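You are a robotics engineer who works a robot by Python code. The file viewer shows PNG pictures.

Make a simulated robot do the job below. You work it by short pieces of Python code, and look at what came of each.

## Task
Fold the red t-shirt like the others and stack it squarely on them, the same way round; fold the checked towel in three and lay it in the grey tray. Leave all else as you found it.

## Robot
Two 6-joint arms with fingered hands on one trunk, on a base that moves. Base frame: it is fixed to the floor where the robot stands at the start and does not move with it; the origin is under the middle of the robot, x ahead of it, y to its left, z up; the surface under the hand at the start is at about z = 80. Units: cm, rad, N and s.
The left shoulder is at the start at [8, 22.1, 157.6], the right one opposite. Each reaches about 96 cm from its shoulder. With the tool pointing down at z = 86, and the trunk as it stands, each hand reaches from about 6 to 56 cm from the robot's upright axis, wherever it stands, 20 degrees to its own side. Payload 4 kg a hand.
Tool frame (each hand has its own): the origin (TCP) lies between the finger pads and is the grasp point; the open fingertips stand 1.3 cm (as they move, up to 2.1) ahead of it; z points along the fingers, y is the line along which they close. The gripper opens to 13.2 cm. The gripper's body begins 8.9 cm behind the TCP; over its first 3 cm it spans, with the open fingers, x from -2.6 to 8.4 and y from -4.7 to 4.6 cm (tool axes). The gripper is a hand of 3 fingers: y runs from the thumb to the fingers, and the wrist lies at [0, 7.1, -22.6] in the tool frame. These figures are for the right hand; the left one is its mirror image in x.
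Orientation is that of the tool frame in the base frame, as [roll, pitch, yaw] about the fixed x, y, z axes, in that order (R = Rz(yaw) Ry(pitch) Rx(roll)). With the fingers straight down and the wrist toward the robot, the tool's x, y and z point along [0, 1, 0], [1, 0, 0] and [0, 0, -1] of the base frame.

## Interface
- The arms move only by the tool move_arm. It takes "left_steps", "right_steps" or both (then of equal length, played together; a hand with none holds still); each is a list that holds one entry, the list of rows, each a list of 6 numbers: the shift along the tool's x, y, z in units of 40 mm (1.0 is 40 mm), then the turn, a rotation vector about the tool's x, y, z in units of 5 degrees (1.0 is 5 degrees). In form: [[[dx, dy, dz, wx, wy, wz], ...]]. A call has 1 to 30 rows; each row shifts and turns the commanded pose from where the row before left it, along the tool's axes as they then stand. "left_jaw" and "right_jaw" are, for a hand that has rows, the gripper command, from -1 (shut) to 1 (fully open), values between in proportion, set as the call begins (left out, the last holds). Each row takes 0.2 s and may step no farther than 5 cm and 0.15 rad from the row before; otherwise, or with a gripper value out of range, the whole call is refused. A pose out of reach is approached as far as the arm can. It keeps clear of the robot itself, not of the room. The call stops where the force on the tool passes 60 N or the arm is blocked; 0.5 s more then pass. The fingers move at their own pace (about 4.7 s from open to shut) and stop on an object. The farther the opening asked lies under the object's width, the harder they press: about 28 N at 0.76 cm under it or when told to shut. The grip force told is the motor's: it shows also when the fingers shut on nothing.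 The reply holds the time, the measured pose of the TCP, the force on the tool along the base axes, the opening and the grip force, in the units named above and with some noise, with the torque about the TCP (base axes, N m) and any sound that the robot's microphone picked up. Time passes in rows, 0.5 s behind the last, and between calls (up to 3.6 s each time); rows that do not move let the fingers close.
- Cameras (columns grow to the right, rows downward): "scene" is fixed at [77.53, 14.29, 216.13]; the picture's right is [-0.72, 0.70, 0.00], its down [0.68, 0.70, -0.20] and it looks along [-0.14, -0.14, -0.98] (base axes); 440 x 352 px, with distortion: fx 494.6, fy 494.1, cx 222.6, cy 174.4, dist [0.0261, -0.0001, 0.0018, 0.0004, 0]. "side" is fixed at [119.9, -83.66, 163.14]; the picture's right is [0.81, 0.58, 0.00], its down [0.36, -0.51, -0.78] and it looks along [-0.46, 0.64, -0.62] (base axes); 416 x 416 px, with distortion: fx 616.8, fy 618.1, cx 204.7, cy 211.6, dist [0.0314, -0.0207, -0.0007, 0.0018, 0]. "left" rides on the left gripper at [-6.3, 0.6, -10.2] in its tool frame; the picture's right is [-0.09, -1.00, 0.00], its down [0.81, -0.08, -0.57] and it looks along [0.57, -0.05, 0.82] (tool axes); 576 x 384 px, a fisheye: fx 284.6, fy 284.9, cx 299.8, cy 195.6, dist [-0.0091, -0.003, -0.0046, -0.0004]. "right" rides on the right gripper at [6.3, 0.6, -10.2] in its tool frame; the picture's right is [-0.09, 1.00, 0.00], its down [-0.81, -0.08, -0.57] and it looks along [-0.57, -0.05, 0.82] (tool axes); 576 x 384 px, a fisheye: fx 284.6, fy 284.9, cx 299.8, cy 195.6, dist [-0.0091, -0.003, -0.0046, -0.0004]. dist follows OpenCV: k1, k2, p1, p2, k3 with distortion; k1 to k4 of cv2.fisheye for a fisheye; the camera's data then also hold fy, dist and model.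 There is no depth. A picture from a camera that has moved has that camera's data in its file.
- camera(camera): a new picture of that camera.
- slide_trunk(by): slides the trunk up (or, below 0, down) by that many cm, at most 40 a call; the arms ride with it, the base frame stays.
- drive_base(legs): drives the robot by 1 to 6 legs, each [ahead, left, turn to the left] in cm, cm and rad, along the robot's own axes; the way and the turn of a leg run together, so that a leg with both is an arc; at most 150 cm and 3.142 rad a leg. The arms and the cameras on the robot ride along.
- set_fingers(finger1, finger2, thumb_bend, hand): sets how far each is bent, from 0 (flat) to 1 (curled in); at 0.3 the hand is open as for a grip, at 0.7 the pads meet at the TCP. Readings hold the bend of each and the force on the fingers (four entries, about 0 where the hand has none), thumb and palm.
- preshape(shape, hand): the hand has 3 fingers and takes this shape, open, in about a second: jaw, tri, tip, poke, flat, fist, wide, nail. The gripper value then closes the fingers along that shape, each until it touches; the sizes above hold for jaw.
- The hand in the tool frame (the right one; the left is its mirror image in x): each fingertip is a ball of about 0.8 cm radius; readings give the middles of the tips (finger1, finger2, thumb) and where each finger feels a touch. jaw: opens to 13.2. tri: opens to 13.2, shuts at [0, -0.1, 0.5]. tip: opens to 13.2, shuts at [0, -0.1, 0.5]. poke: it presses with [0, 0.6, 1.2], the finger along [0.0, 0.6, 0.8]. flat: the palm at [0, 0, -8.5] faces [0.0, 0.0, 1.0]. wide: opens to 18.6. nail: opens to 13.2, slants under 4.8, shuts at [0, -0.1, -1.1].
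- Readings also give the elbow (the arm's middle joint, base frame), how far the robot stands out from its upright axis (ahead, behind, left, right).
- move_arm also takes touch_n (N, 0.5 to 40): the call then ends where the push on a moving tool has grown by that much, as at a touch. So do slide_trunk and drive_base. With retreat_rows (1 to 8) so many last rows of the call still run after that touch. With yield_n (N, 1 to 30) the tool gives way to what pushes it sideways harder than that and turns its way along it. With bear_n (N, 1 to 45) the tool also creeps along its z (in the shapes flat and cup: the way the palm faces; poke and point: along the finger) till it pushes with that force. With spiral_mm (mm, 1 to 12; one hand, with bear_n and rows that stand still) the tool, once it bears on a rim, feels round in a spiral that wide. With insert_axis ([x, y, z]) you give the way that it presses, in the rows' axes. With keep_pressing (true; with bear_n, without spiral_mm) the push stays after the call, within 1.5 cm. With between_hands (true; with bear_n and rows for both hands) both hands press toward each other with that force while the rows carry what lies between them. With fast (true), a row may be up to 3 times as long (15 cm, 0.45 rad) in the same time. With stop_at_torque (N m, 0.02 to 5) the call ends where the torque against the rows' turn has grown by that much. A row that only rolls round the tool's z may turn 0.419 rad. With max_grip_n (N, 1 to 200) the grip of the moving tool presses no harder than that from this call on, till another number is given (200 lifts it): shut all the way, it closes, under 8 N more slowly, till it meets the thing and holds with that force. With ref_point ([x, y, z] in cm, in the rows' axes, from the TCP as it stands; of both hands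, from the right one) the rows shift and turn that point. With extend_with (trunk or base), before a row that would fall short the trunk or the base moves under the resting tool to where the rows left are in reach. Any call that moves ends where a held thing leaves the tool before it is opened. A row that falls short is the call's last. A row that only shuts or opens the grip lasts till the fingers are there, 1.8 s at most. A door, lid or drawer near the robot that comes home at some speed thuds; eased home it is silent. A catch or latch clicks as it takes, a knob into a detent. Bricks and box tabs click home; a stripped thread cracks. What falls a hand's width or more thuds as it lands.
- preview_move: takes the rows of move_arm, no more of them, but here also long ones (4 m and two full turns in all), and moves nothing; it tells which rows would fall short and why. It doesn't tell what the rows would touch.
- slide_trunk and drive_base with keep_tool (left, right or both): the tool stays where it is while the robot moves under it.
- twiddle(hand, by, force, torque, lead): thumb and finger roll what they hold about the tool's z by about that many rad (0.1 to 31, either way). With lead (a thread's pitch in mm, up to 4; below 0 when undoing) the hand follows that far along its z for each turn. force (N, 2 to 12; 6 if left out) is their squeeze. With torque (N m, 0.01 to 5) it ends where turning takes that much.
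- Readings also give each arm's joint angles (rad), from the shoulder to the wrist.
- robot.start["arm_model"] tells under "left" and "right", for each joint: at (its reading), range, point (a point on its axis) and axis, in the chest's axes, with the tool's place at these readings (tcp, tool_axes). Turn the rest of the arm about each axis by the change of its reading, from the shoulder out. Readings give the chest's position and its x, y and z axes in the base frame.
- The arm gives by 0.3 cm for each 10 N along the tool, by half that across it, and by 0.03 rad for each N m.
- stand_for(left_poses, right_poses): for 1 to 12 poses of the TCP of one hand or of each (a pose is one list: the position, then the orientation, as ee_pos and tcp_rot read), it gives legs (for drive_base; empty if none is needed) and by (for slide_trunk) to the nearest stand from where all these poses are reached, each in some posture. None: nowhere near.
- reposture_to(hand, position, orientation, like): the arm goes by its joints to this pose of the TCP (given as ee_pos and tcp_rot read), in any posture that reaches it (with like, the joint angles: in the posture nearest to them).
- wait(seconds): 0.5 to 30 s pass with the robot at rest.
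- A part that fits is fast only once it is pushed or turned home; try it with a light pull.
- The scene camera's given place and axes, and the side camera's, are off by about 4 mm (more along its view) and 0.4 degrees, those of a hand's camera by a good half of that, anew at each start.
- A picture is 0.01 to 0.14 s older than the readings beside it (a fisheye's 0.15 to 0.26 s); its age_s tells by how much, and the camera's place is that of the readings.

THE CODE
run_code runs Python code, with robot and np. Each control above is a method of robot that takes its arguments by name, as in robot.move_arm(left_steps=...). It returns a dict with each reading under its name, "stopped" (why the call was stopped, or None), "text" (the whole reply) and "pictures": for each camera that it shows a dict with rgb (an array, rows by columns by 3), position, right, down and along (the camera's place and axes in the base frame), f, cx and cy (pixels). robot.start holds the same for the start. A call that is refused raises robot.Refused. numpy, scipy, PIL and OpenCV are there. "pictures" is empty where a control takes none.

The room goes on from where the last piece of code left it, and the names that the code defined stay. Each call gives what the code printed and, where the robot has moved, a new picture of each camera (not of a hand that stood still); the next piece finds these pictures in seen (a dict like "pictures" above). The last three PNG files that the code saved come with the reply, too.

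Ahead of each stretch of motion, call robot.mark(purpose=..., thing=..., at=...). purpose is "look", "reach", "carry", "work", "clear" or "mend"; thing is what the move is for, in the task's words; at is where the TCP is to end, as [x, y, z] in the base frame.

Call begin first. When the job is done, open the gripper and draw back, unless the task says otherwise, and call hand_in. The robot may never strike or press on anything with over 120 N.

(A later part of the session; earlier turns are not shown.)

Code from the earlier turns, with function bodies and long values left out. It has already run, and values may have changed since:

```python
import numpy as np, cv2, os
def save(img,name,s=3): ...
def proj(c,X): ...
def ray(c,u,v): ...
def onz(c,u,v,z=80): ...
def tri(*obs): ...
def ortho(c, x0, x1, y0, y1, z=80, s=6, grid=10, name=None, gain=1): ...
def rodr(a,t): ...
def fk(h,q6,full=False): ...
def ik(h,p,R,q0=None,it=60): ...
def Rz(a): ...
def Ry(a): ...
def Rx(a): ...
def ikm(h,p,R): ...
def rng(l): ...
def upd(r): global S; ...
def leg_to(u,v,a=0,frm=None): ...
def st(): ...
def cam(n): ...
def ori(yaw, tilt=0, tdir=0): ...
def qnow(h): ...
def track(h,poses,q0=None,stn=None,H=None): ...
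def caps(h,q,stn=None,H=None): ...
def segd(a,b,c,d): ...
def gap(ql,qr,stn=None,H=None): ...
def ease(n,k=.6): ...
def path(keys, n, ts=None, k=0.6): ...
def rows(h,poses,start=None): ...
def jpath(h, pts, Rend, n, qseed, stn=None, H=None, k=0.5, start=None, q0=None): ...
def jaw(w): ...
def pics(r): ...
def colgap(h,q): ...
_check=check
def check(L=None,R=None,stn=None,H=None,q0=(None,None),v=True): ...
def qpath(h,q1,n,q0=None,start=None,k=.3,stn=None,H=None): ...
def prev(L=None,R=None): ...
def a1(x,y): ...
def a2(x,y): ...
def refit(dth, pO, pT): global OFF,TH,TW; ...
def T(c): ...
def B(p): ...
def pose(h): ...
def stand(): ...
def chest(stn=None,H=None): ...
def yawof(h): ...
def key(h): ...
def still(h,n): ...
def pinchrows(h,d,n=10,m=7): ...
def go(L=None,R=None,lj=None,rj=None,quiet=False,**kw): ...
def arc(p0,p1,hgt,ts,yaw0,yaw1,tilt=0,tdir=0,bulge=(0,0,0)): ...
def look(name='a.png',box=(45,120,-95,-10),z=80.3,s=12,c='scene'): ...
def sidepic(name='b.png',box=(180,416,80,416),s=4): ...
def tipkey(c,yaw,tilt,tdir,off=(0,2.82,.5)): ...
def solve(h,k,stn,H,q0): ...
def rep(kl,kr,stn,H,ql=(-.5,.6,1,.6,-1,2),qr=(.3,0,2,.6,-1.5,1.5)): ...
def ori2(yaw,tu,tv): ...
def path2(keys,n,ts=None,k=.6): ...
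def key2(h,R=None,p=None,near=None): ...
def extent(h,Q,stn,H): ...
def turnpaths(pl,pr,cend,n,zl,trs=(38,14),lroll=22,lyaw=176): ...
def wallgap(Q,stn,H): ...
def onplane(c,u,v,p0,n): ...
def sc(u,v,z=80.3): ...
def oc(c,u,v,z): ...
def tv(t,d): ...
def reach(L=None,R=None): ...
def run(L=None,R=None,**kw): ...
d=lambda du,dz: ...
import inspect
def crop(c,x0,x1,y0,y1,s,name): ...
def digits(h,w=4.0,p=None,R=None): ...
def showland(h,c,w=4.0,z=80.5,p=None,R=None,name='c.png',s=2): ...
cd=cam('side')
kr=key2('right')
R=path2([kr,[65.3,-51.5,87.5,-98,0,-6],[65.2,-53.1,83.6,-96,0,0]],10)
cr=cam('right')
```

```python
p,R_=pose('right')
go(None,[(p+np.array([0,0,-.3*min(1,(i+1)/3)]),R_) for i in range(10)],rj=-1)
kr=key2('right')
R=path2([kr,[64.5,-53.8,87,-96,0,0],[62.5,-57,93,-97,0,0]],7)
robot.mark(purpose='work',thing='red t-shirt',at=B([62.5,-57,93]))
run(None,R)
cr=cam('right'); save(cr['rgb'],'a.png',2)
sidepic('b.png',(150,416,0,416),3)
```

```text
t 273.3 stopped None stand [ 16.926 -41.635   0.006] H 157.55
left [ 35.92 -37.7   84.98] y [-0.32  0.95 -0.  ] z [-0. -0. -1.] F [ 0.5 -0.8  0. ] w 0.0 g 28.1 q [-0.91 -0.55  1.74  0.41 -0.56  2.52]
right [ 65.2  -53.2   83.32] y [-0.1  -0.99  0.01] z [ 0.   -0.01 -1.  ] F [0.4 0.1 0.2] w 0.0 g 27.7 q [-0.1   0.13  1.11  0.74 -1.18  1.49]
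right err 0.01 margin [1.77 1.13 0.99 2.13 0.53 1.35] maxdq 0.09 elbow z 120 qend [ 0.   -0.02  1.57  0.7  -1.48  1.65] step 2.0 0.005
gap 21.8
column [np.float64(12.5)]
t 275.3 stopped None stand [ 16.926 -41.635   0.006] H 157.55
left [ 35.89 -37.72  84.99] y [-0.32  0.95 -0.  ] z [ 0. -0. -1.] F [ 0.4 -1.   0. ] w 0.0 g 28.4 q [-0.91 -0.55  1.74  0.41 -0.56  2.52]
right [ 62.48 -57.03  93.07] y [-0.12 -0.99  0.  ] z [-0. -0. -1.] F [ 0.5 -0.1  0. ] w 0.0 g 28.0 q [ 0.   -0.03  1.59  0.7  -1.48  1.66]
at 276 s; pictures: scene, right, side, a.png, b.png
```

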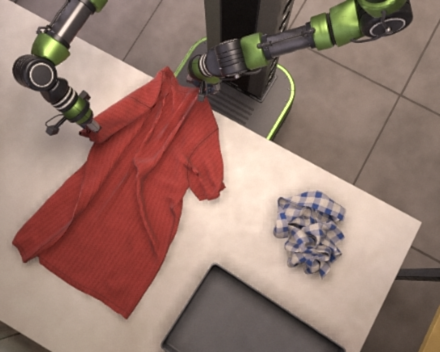

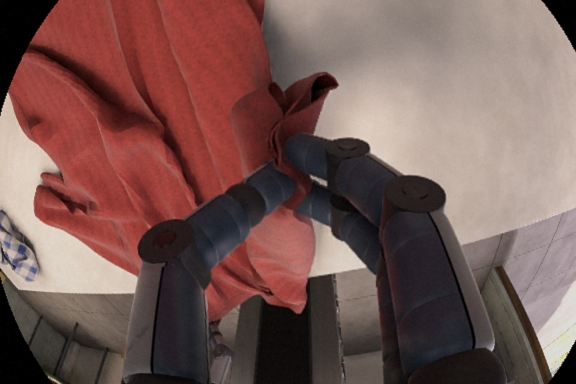

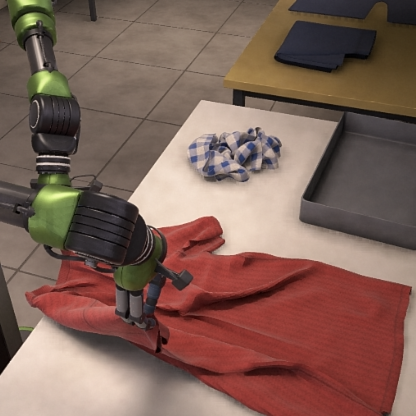

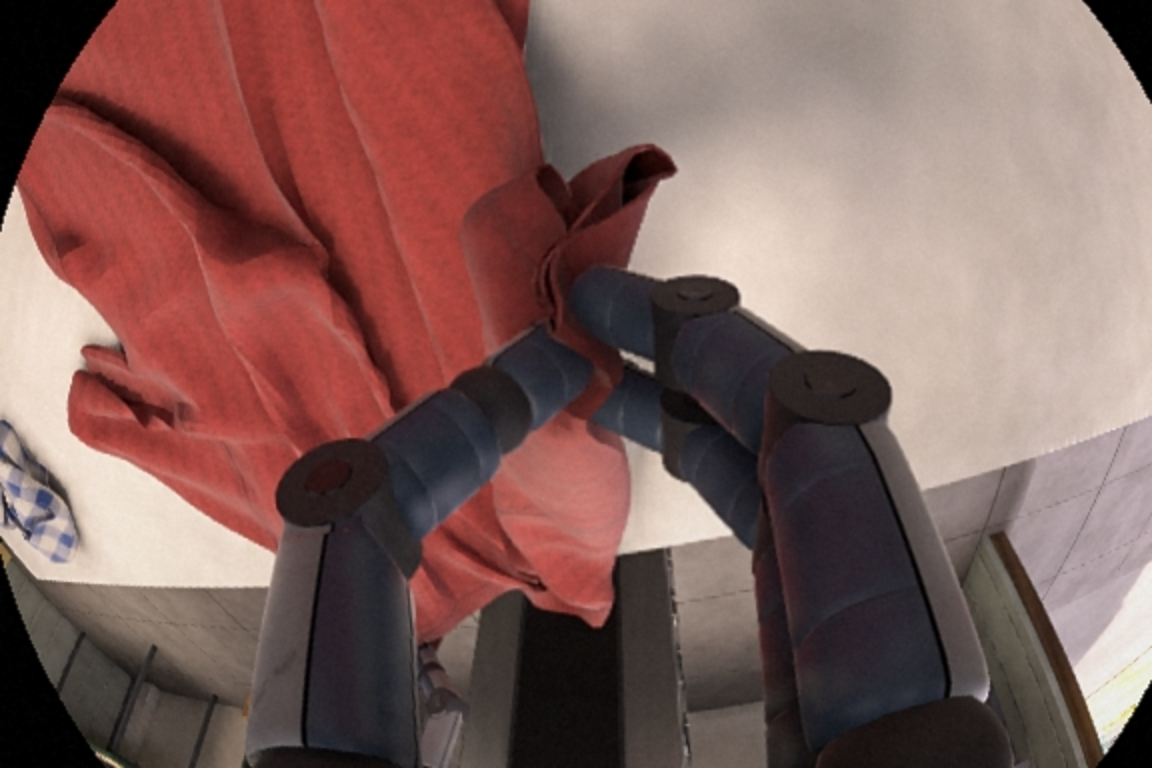

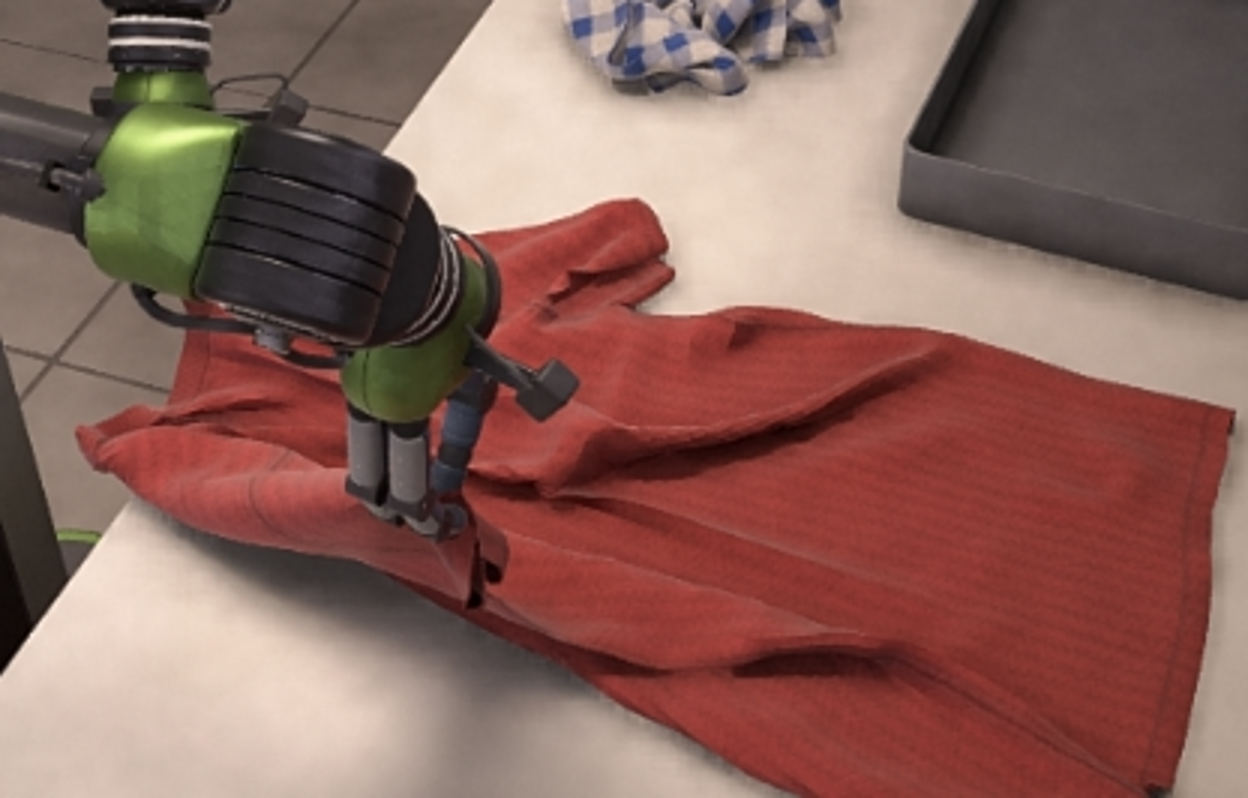

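```python
kr=key2('right')
R=path2([kr,[60.5,-64,97.5,-82,0,0],[58,-70.5,94,-68,0,0],[57.3,-73,87,-62,0,0]],11)
robot.mark(purpose='work',thing='red t-shirt',at=B([56.5,-77.5,85]))
run(None,R)
look('a.png',(25,110,-95,-5),80.5,11)
sidepic('b.png',(150,416,0,416),3)
```

```text
right err 0.26 margin [1.47 1.13 0.87 2.16 0.   1.37] maxdq 0.17 elbow z 120 qend [ 0.4   0.07  1.28  0.44 -1.9   0.71] step 3.2 0.1
gap 22.5
column [np.float64(12.5)]
t 278.7 stopped None stand [ 16.926 -41.635   0.006] H 157.55
left [ 35.91 -37.74  84.98] y [-0.32  0.95 -0.  ] z [ 0. -0. -1.] F [ 0.5 -1.3  0. ] w 0.0 g 28.0 q [-0.91 -0.55  1.74  0.41 -0.56  2.52]
right [ 57.28 -72.98  86.93] y [ 0.47 -0.88 -0.  ] z [ 0.  0. -1.] F [0.4 0.4 0.5] w 0.0 g 27.8 q [ 0.41  0.06  1.3   0.44 -1.91  0.71]
at 279 s; pictures: scene, right, side, a.png, b.png
```

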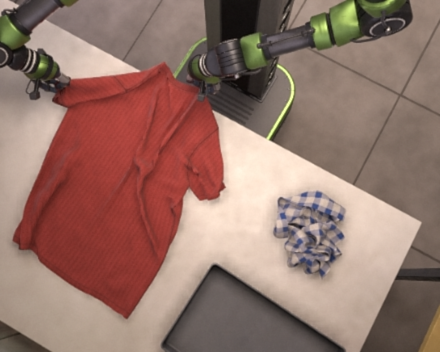

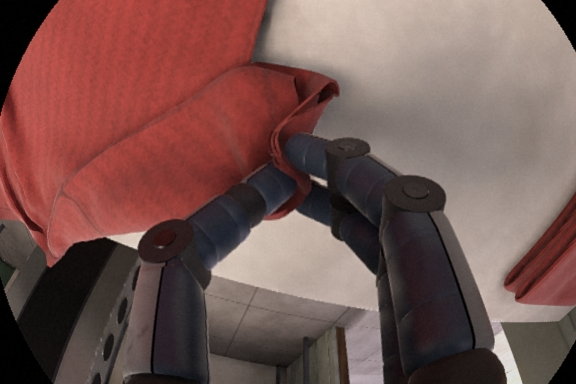

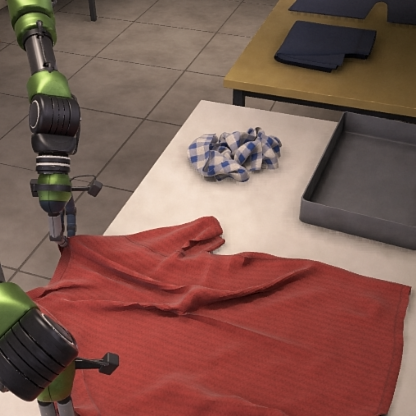

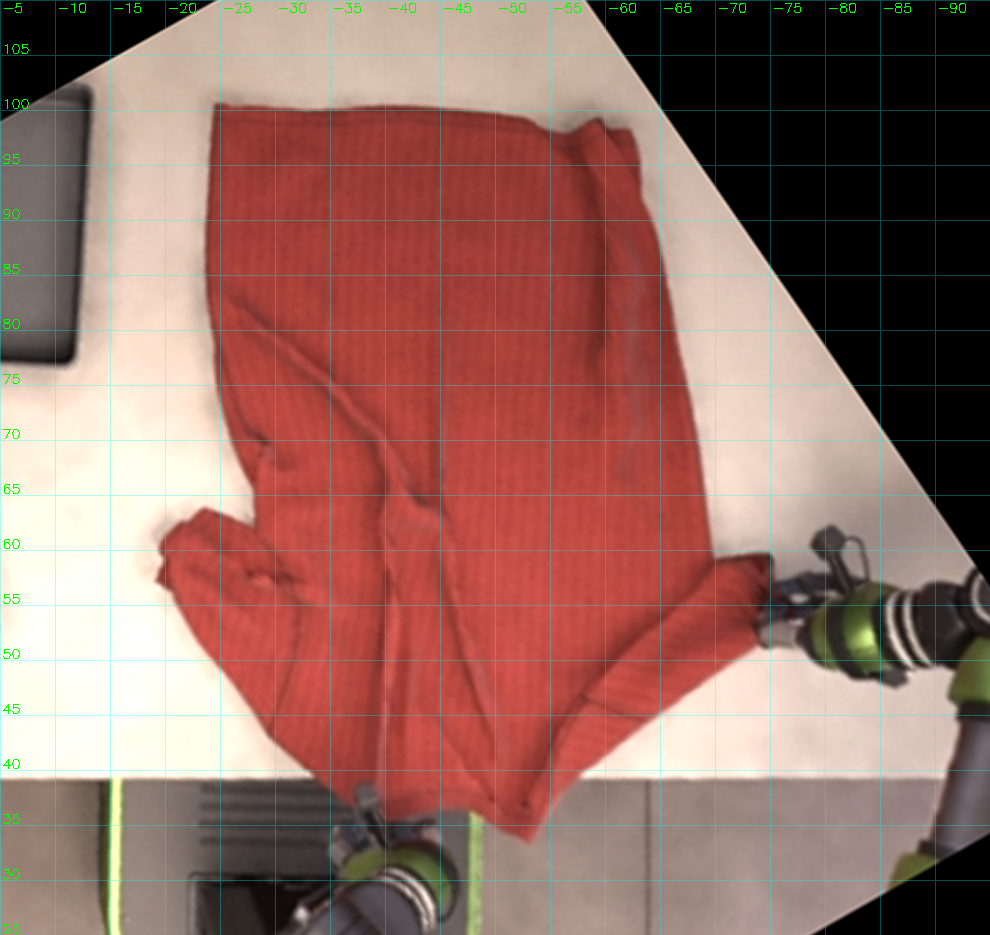

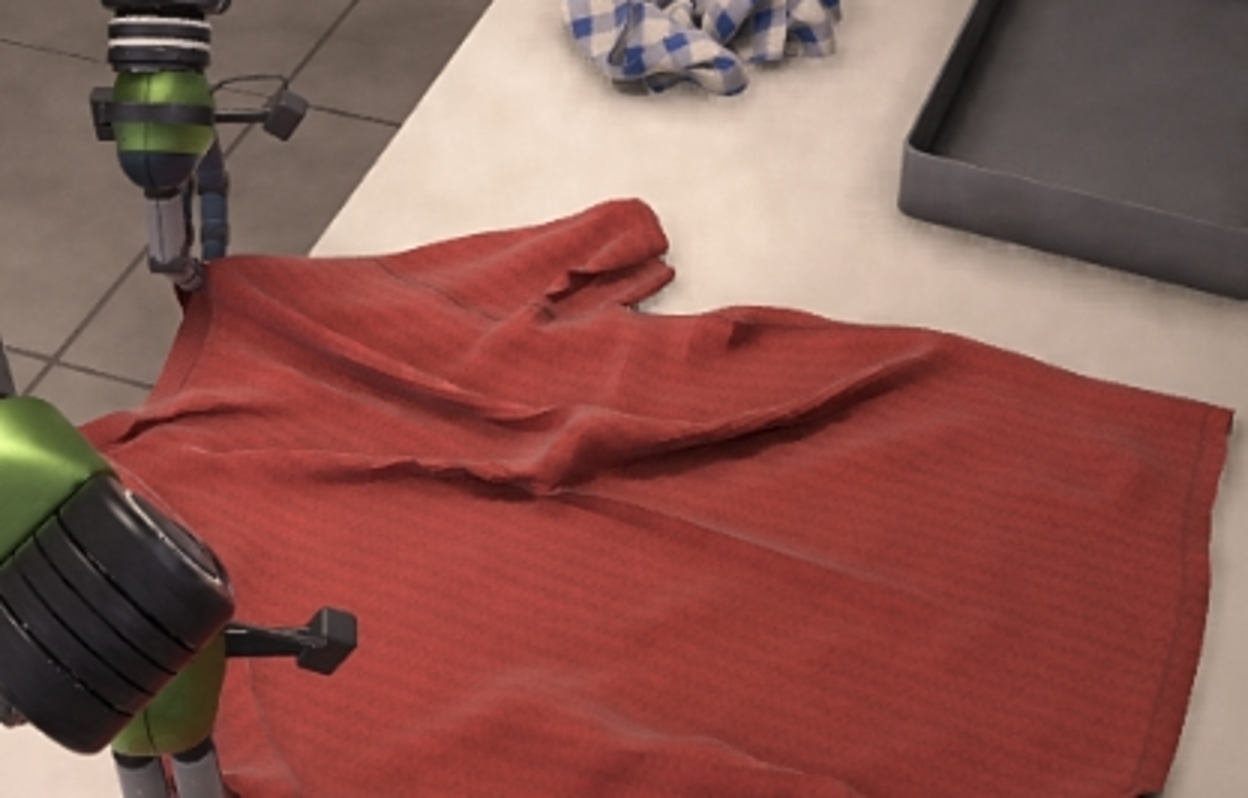

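```python
kr=key2('right')
R=path2([kr,[56.5,-78.5,83.5,-64,0,0]],6)
run(None,R,touch_n=4)
cs=cam('scene'); cd=cam('side')
crop(cs,170,250,140,220,12,'a.png'); crop(cd,160,250,200,270,12,'b.png')
look('c.png',(25,110,-95,-5),80.5,11)
```

```text
right err 0.02 margin [1.33 1.23 1.03 2.43 0.11 2.31] maxdq 0.05 elbow z 120 qend [ 0.54  0.16  1.06  0.37 -1.82  0.56] step 1.4 0.007
gap 24.8
column [np.float64(14.0)]
t 281.8 stopped None stand [ 16.926 -41.635   0.006] H 157.55
left [ 35.92 -37.78  84.98] y [-0.32  0.95 -0.  ] z [ 0. -0. -1.] F [ 0.9 -1.7  0.1] w 0.0 g 27.7 q [-0.91 -0.55  1.74  0.41 -0.56  2.52]
right [ 56.53 -78.38  83.46] y [ 0.44 -0.9  -0.01] z [-0.01  0.   -1.  ] F [0.2 1.8 0.4] w 0.0 g 27.6 q [ 0.54  0.16  1.07  0.37 -1.83  0.56]
at 282 s; pictures: scene, right, side, a.png, b.png, c.png
```

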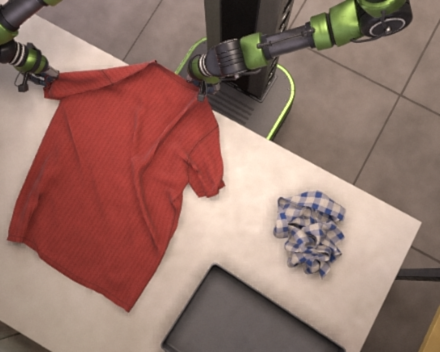

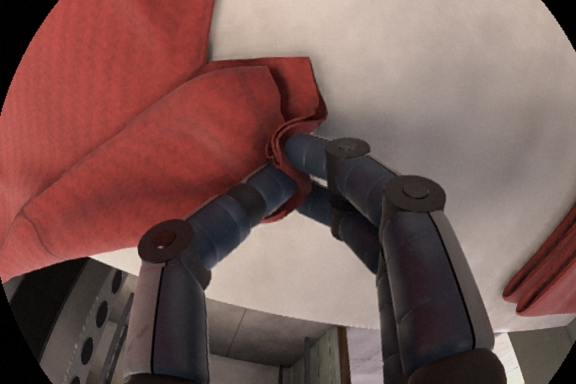

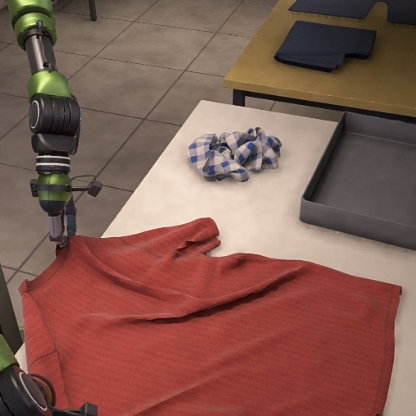

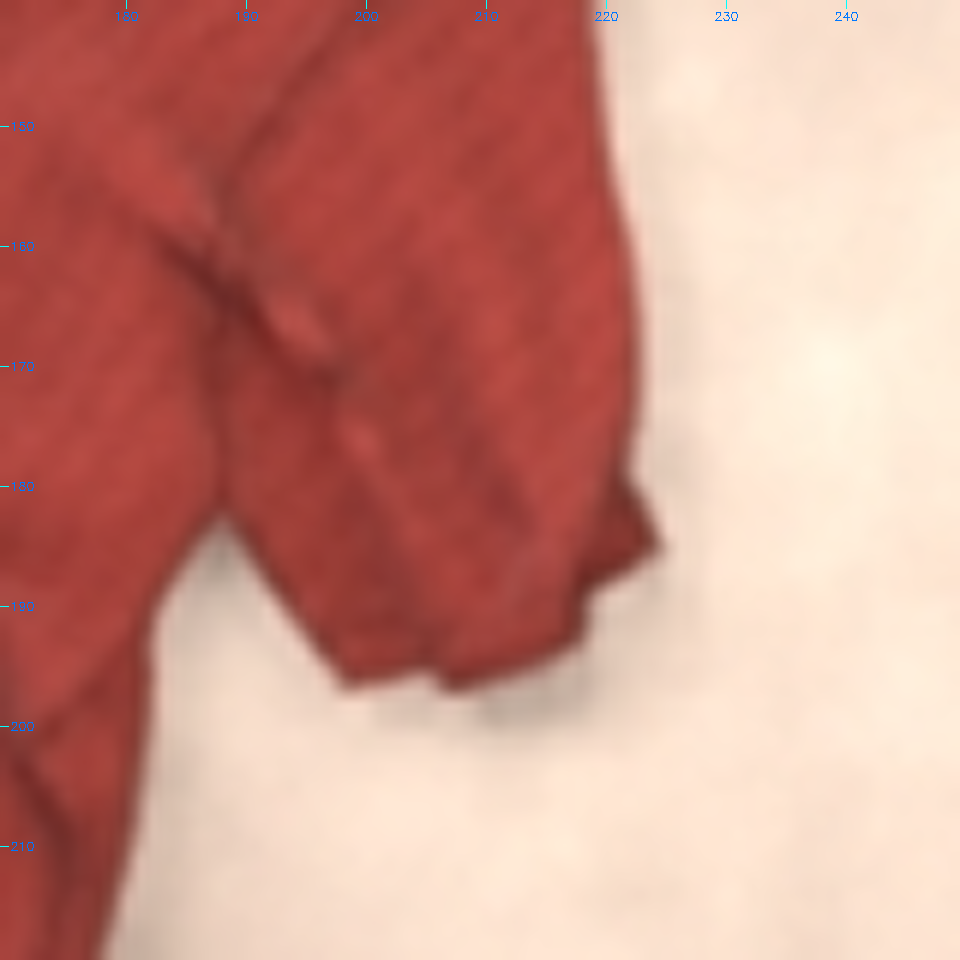

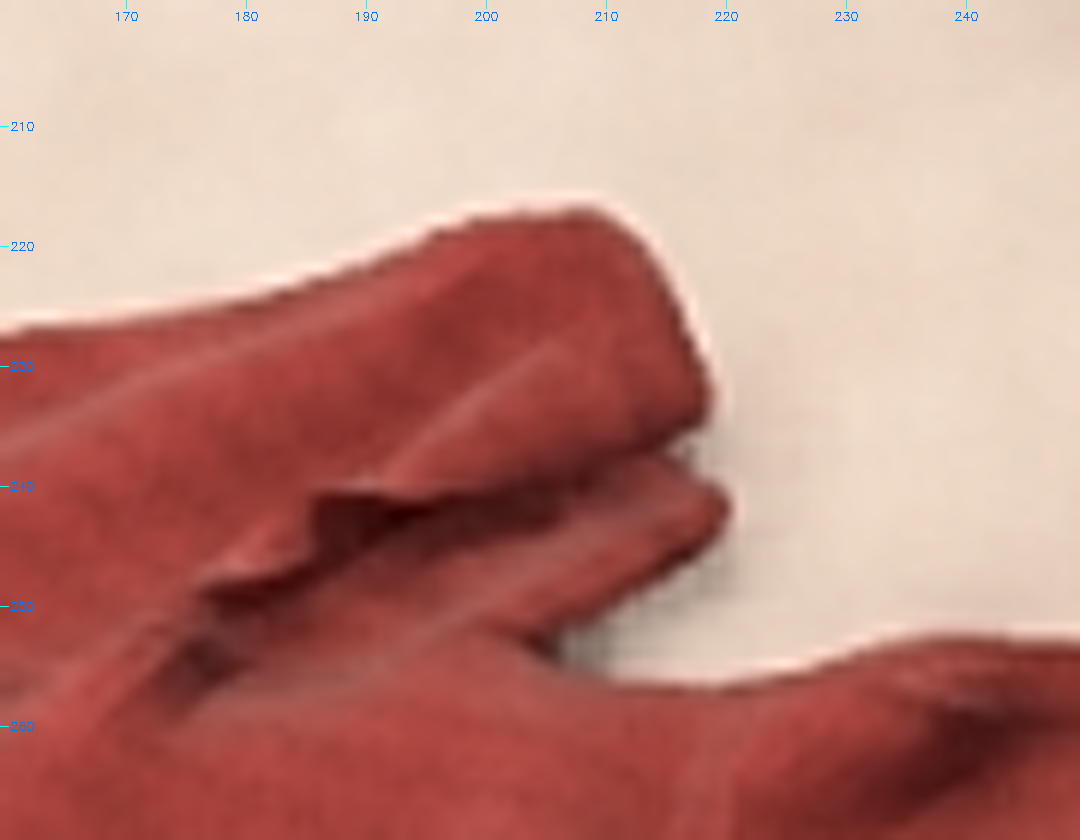

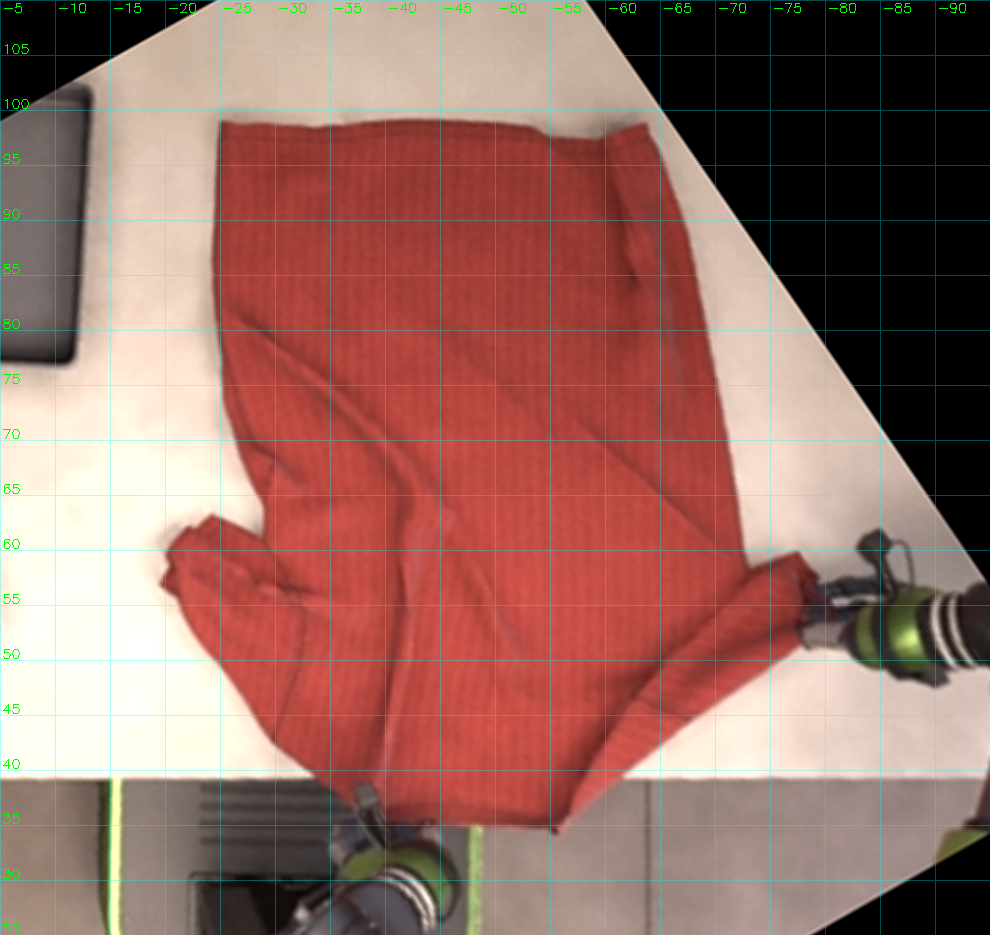

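```python
kl=key2('left')
L=still('left',4)+path2([kl,[36.5,-36,88,108,0,0],[47,-26,90,104,0,0],[56.6,-19.8,87,100,0,0],[56.9,-19.6,83.8,100,0,0]],15)
robot.mark(purpose='reach',thing='red t-shirt',at=B([56.9,-19.6,81.6]))
run(L,None,lj=jaw(4.5))
cl=cam('left'); showland('left',cl,4.5,80.8)
look('a.png',(25,110,-95,-5),80.5,11)
```

```text
left err 0.01 margin [0.98 0.54 0.66 2.15 0.55 0.52] maxdq 0.18 elbow z 120 qend [ 0.23 -0.09  1.36  0.71 -1.38  1.34] step 3.4 0.022
gap 27.2
column [np.float64(3.6)]
t 287.0 stopped None stand [ 16.926 -41.635   0.006] H 157.56
left [ 56.83 -19.51  83.78] y [-0.18  0.98  0.  ] z [-0.01  0.   -1.  ] F [-0.3 -0.7  0. ] w 4.52 g 0.2 q [ 0.23 -0.1   1.38  0.71 -1.39  1.34]
right [ 56.54 -78.39  83.46] y [ 0.44 -0.9  -0.  ] z [-0.01  0.   -1.  ] F [0.6 0.8 0. ] w 0.0 g 27.5 q [ 0.54  0.16  1.08  0.37 -1.83  0.56]
at 287 s; pictures: scene, left, side, c.png, a.png
```

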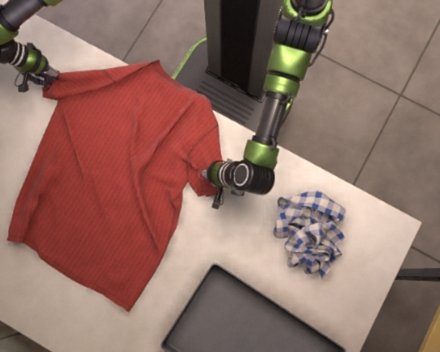

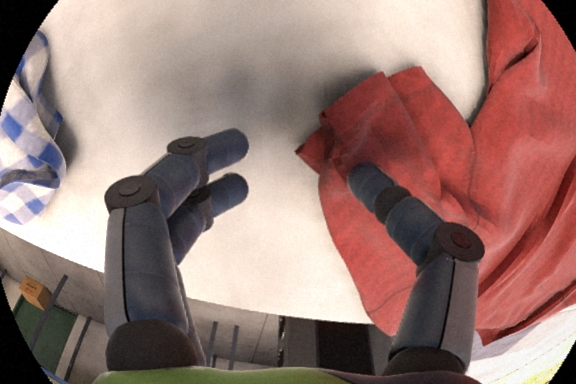

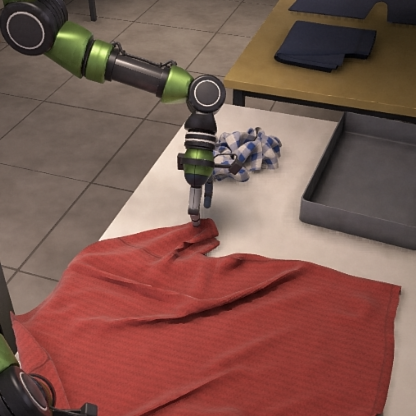

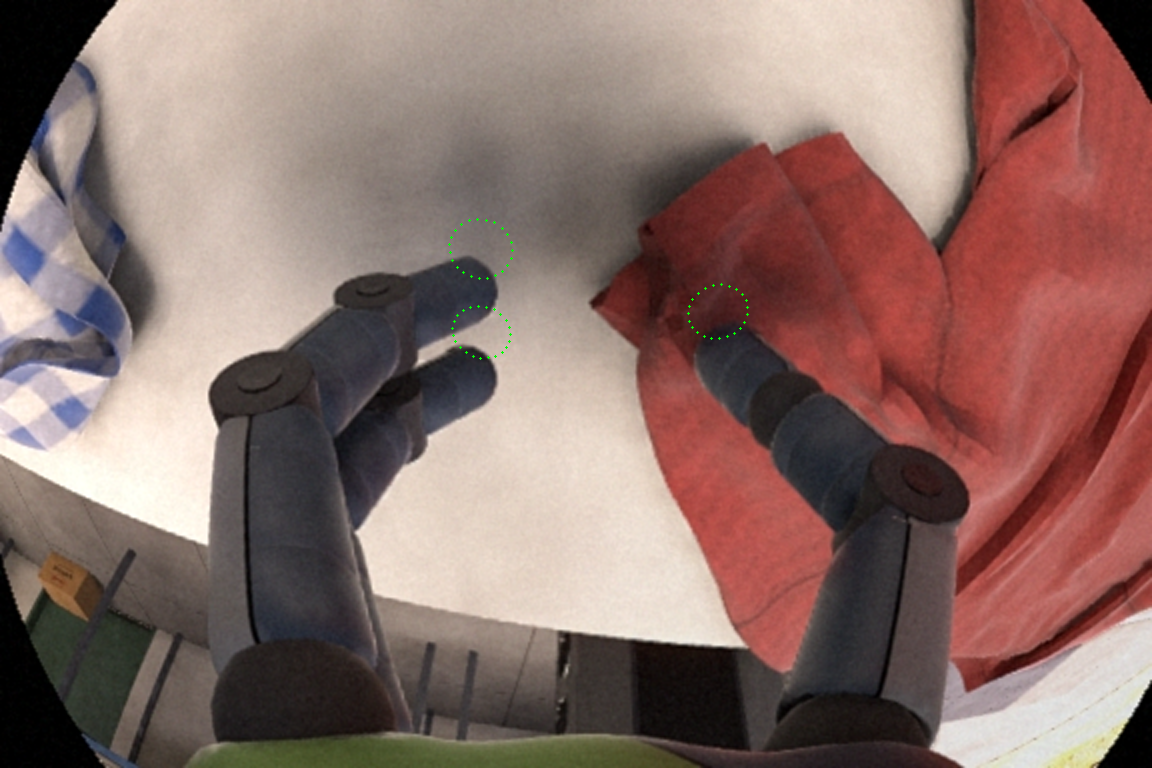

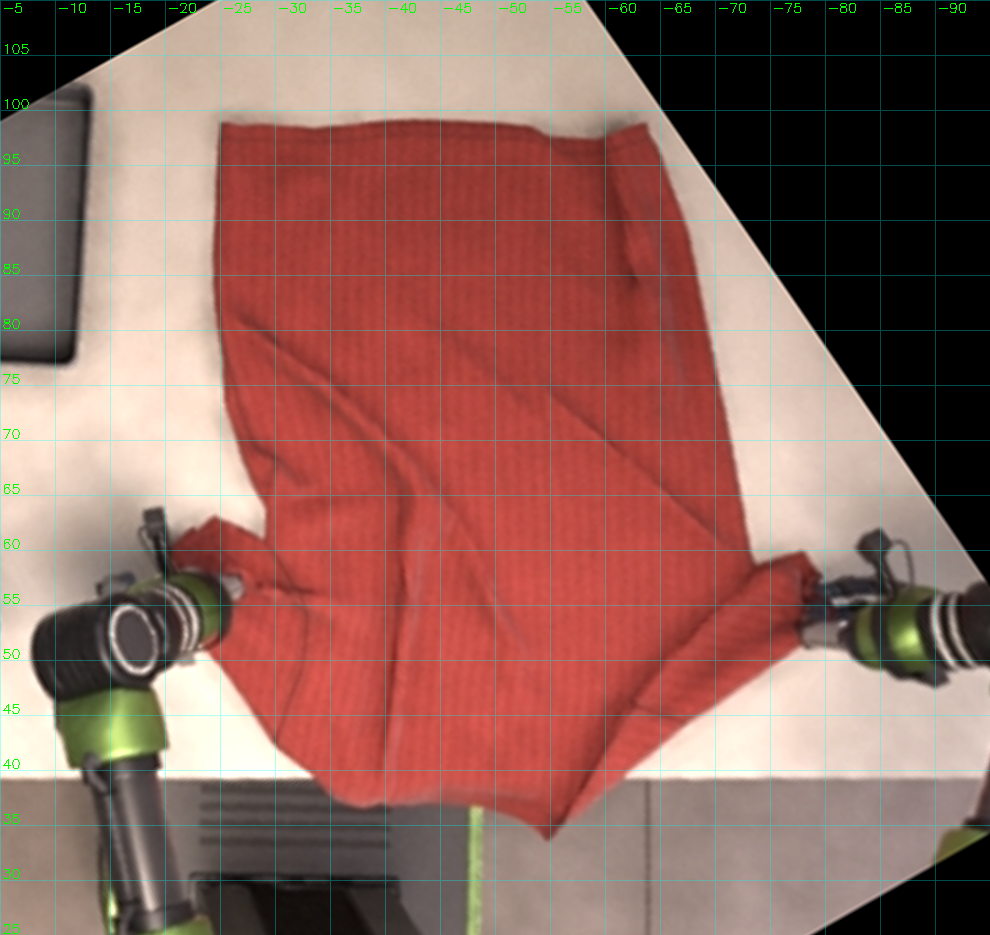

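```python
p,R_=pose('left')
tgt=np.array([p[0]-.3,p[1]+1.2,82.0])
go([(p+(tgt-p)*f,R_) for f in (.4,.8,1)],None,quiet=True)
go(still('left',3),None,bear_n=6,quiet=True)
go(pinchrows('left',-1.8),None,lj=-1,bear_n=6)
kl=key2('left'); kr=key2('right')
L=path2([kl,[53,-16.5,85.5,100,0,0],[50,-13.5,84.5,98,0,0]],7)
R=path2([kr,[54.5,-78.8,85,-64,0,0],[52.5,-79,84.5,-64,0,0]],7)
robot.mark(purpose='work',thing='red t-shirt',at=B([49,-10.5,83]))
run(L,R)
look('a.png',(25,110,-95,-5),80.5,11)
cl=cam('left'); save(cl['rgb'],'c.png',2)
```

```text
t 291.9 stopped None stand [ 16.926 -41.635   0.006] H 157.55
left [ 56.91 -20.15  81.77] y [-0.18  0.98  0.  ] z [-0.  0. -1.] F [ 0.5 -0.3  4.1] w 0.0 g 28.6 q [ 0.21 -0.08  1.3   0.72 -1.32  1.31]
right [ 56.54 -78.41  83.47] y [ 0.44 -0.9  -0.  ] z [-0.01  0.   -1.  ] F [0.6 0.7 0. ] w 0.0 g 28.0 q [ 0.54  0.16  1.08  0.37 -1.83  0.56]
left err 0.02 margin [1.37 0.95 1.05 2.15 0.43 1.68] maxdq 0.07 elbow z 120 qend [ 0.5  -0.21  1.5   0.65 -1.58  1.12] step 1.9 0.015
right err 0.01 margin [1.26 1.21 1.05 2.49 0.11 2.44] maxdq 0.04 elbow z 120 qend [ 0.6   0.05  1.23  0.34 -1.9   0.52] step 0.8 0.003
gap 32.1
column [np.float64(7.8), np.float64(13.7)]
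t 294.7 stopped None stand [ 16.926 -41.635   0.006] H 157.55
left [ 49.91 -13.49  84.35] y [-0.14  0.99 -0.01] z [ 0.   -0.01 -1.  ] F [ 0.4 -1.6 -0.4] w 0.0 g 28.0 q [ 0.51 -0.22  1.5   0.65 -1.58  1.11]
right [ 52.51 -79.    84.49] y [ 0.43 -0.9   0.  ] z [ 0.01 -0.   -1.  ] F [0.9 0.9 0.1] w 0.0 g 27.9 q [ 0.61  0.04  1.25  0.34 -1.9   0.52]
at 296 s; pictures: scene, right, left, side, a.png, c.png
```

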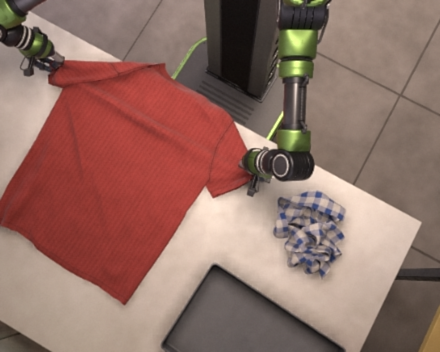

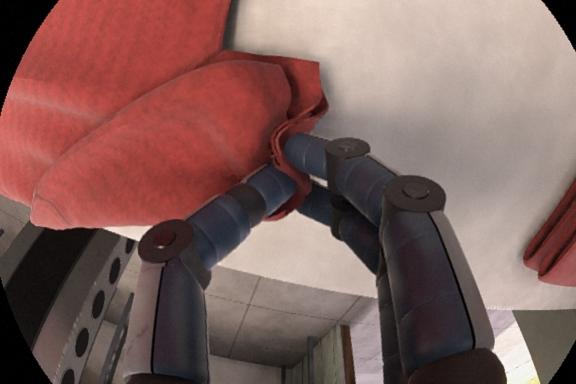

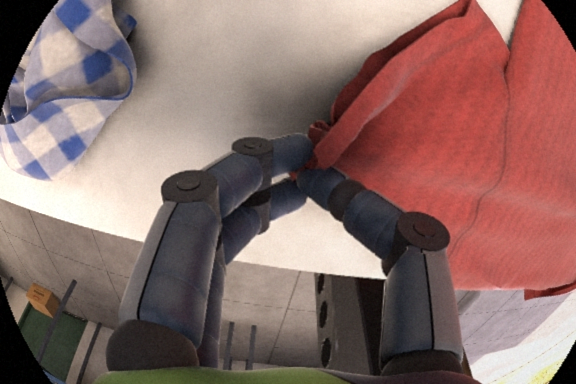

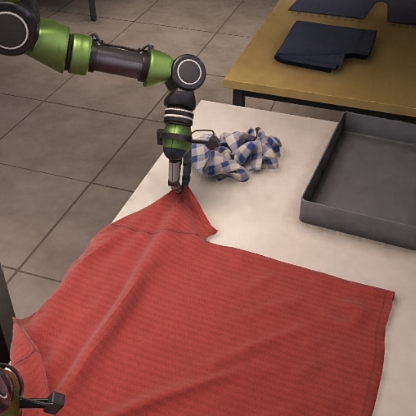

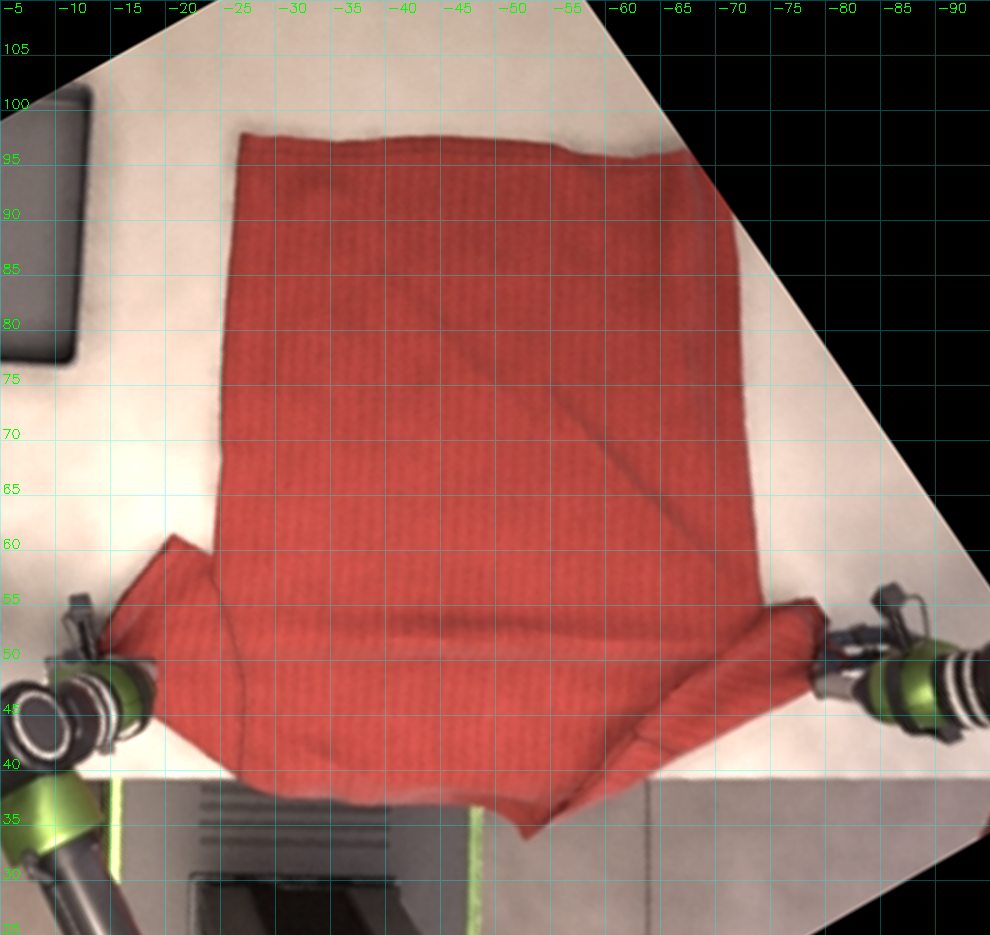

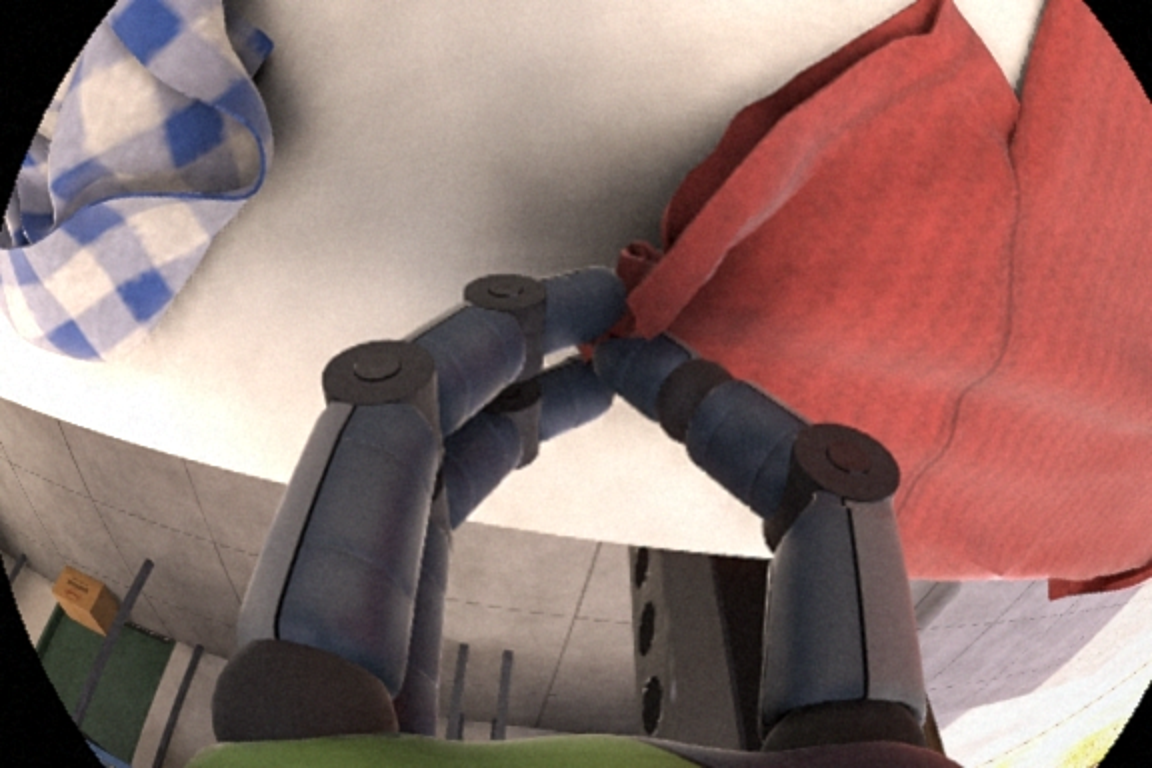

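```python
cr=cam('right'); cs=cam('scene'); cd=cam('side')
crop(cr,0,400,20,260,3,'a.png'); crop(cs,30,180,40,110,9,'b.png'); crop(cd,0,120,300,416,8,'c.png')
```

```text
at 302 s; pictures: a.png, b.png, c.png
```

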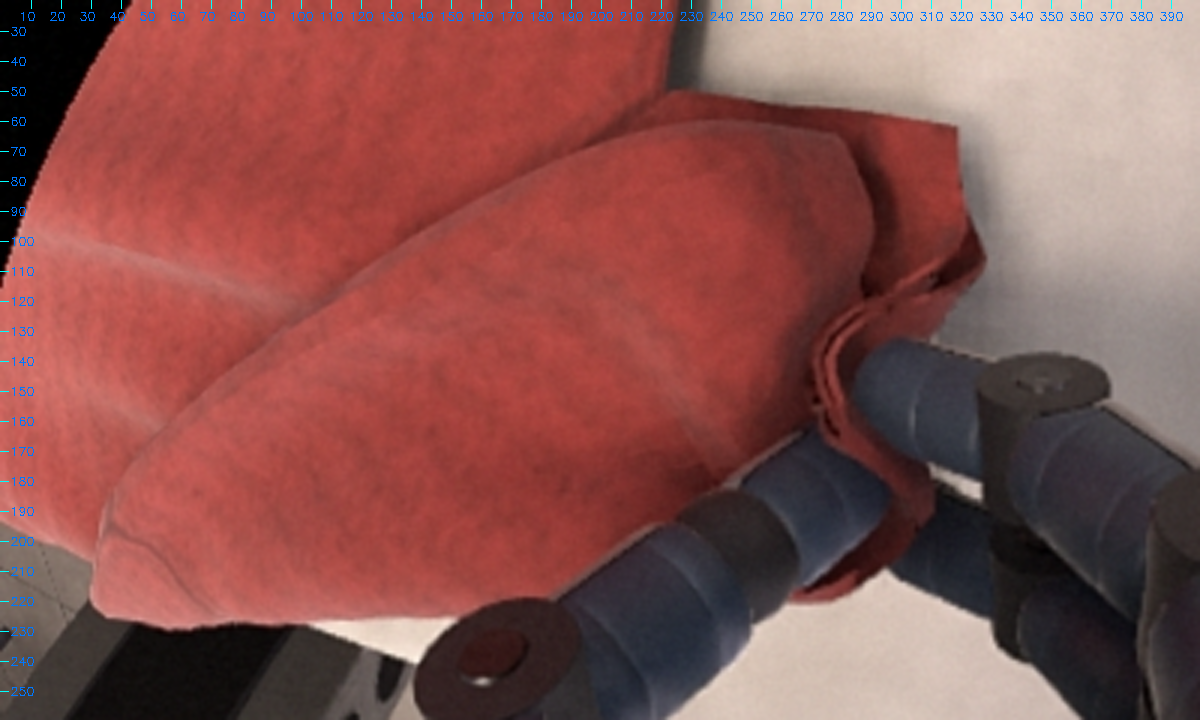

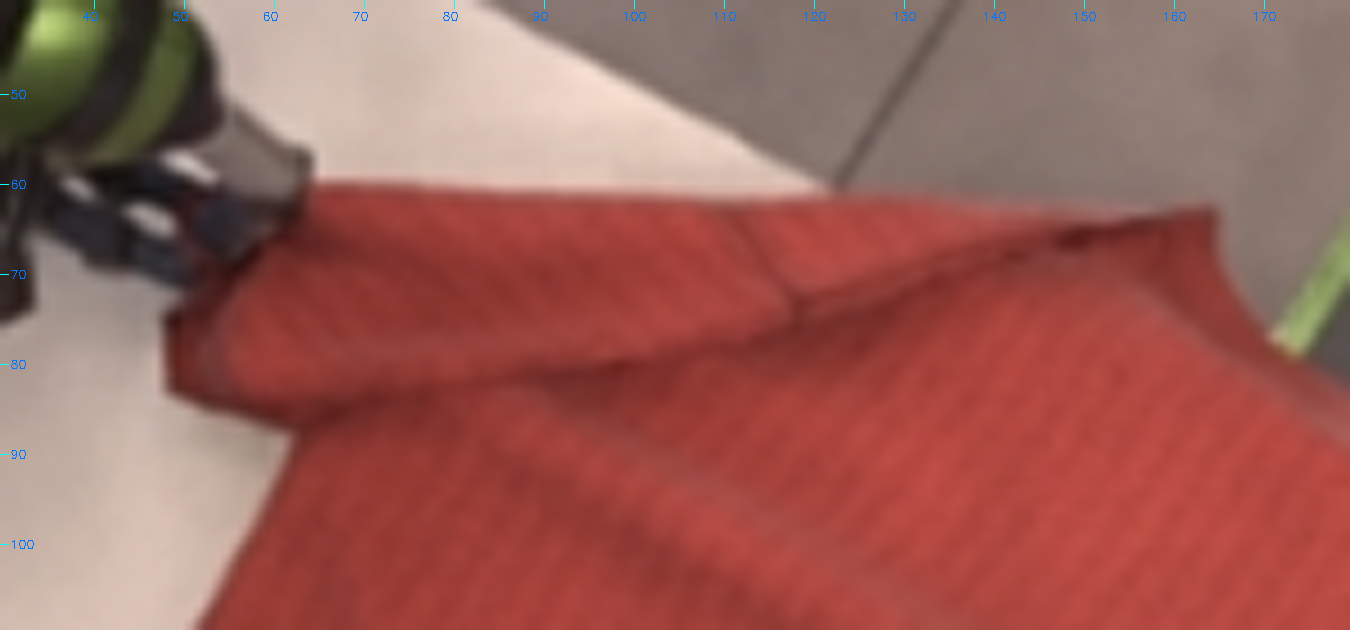

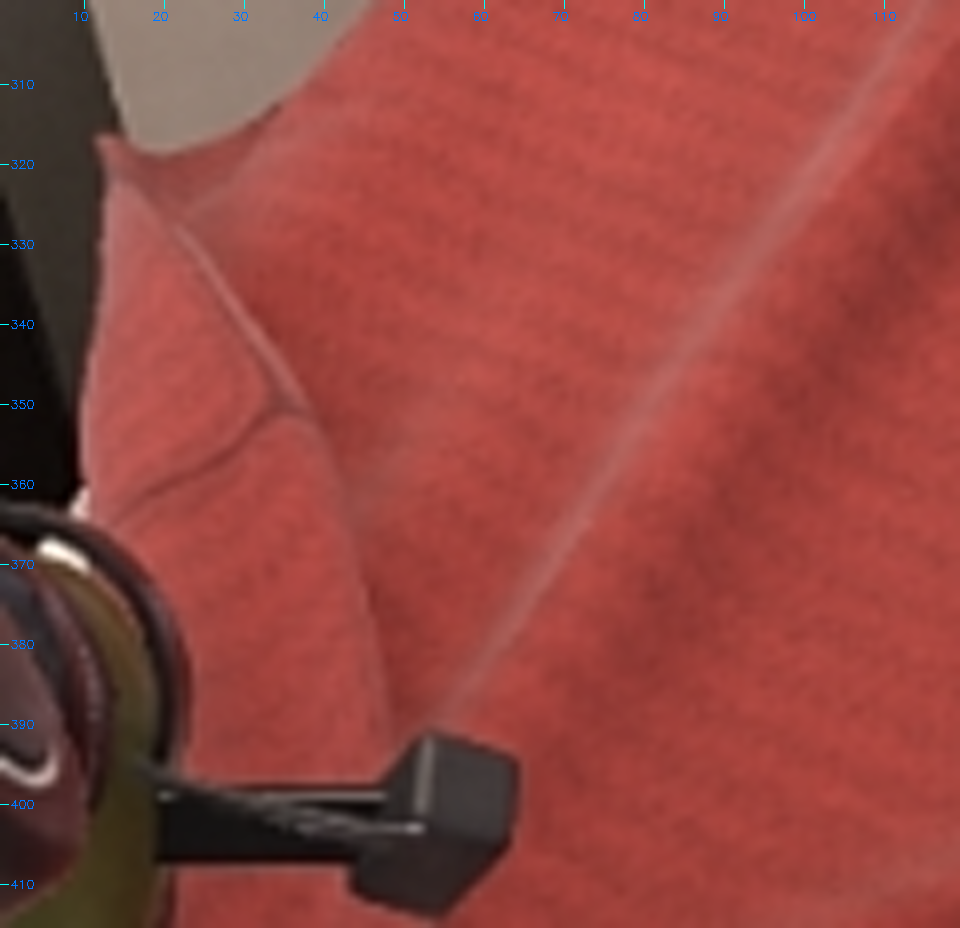

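```python
def K(*k): return (np.array(k[:3],float),ori2(*k[3:]))
import sys
```

```text
at 302 s; pictures: none, as the robot has not moved
```

```python
def foldkeys(p0,p1,hgt,yaw0,yaw1,t0=(0,0),t1=(0,0),n=9):
    out=[]
    for s in np.linspace(0,1,n):
        a=np.pi*s; f=(1-np.cos(a))/2
        p=np.array(p0)*(1-f)+np.array(p1)*f; p[2]+=hgt*np.sin(a)
        out.append((p,ori2(yaw0+(yaw1-yaw0)*f,*(np.array(t0)*(1-f)+np.array(t1)*f))))
    return out
def evalst(Lp,Rp,stn,H,ql=(-.2,.2,1.2,.6,-1,1.6),qr=(0,.2,1.2,.6,-1,1.6)):
    res=[]
    QL,EL=track('left',[Lp[0]]*2+Lp,np.array(ql),stn,H); QR,ER=track('right',[Rp[0]]*2+Rp,np.array(qr),stn,H)
    QL,EL,QR,ER=QL[2:],EL[2:],QR[2:],ER[2:]
    g=min(gap(a,b,stn,H) for a,b in zip(QL,QR))
    cg=min(min(colgap('left',a) for a in QL),min(colgap('right',a) for a in QR))
    return EL.max(),ER.max(),g,cg,QL,QR
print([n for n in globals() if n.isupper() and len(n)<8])
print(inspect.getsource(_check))
```

```text
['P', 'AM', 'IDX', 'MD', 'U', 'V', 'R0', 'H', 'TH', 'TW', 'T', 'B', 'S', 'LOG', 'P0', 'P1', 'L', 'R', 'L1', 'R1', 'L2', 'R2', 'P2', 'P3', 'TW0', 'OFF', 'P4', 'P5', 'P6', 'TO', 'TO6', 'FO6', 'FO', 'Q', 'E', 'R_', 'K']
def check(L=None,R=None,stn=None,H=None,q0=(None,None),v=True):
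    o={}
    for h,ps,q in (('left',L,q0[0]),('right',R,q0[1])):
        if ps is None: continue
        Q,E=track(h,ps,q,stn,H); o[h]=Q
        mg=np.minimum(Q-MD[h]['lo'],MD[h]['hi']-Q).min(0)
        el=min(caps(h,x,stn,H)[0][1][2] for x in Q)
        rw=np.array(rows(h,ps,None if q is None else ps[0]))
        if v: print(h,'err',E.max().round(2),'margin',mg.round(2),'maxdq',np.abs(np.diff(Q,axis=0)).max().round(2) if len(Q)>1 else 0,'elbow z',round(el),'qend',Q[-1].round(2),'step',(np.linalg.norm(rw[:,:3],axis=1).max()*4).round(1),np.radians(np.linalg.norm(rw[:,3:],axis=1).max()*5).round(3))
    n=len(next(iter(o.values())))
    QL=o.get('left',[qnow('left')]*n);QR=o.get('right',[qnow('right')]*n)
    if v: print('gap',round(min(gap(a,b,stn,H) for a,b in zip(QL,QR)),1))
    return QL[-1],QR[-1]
at 302 s; pictures: none, as the robot has not moved
```

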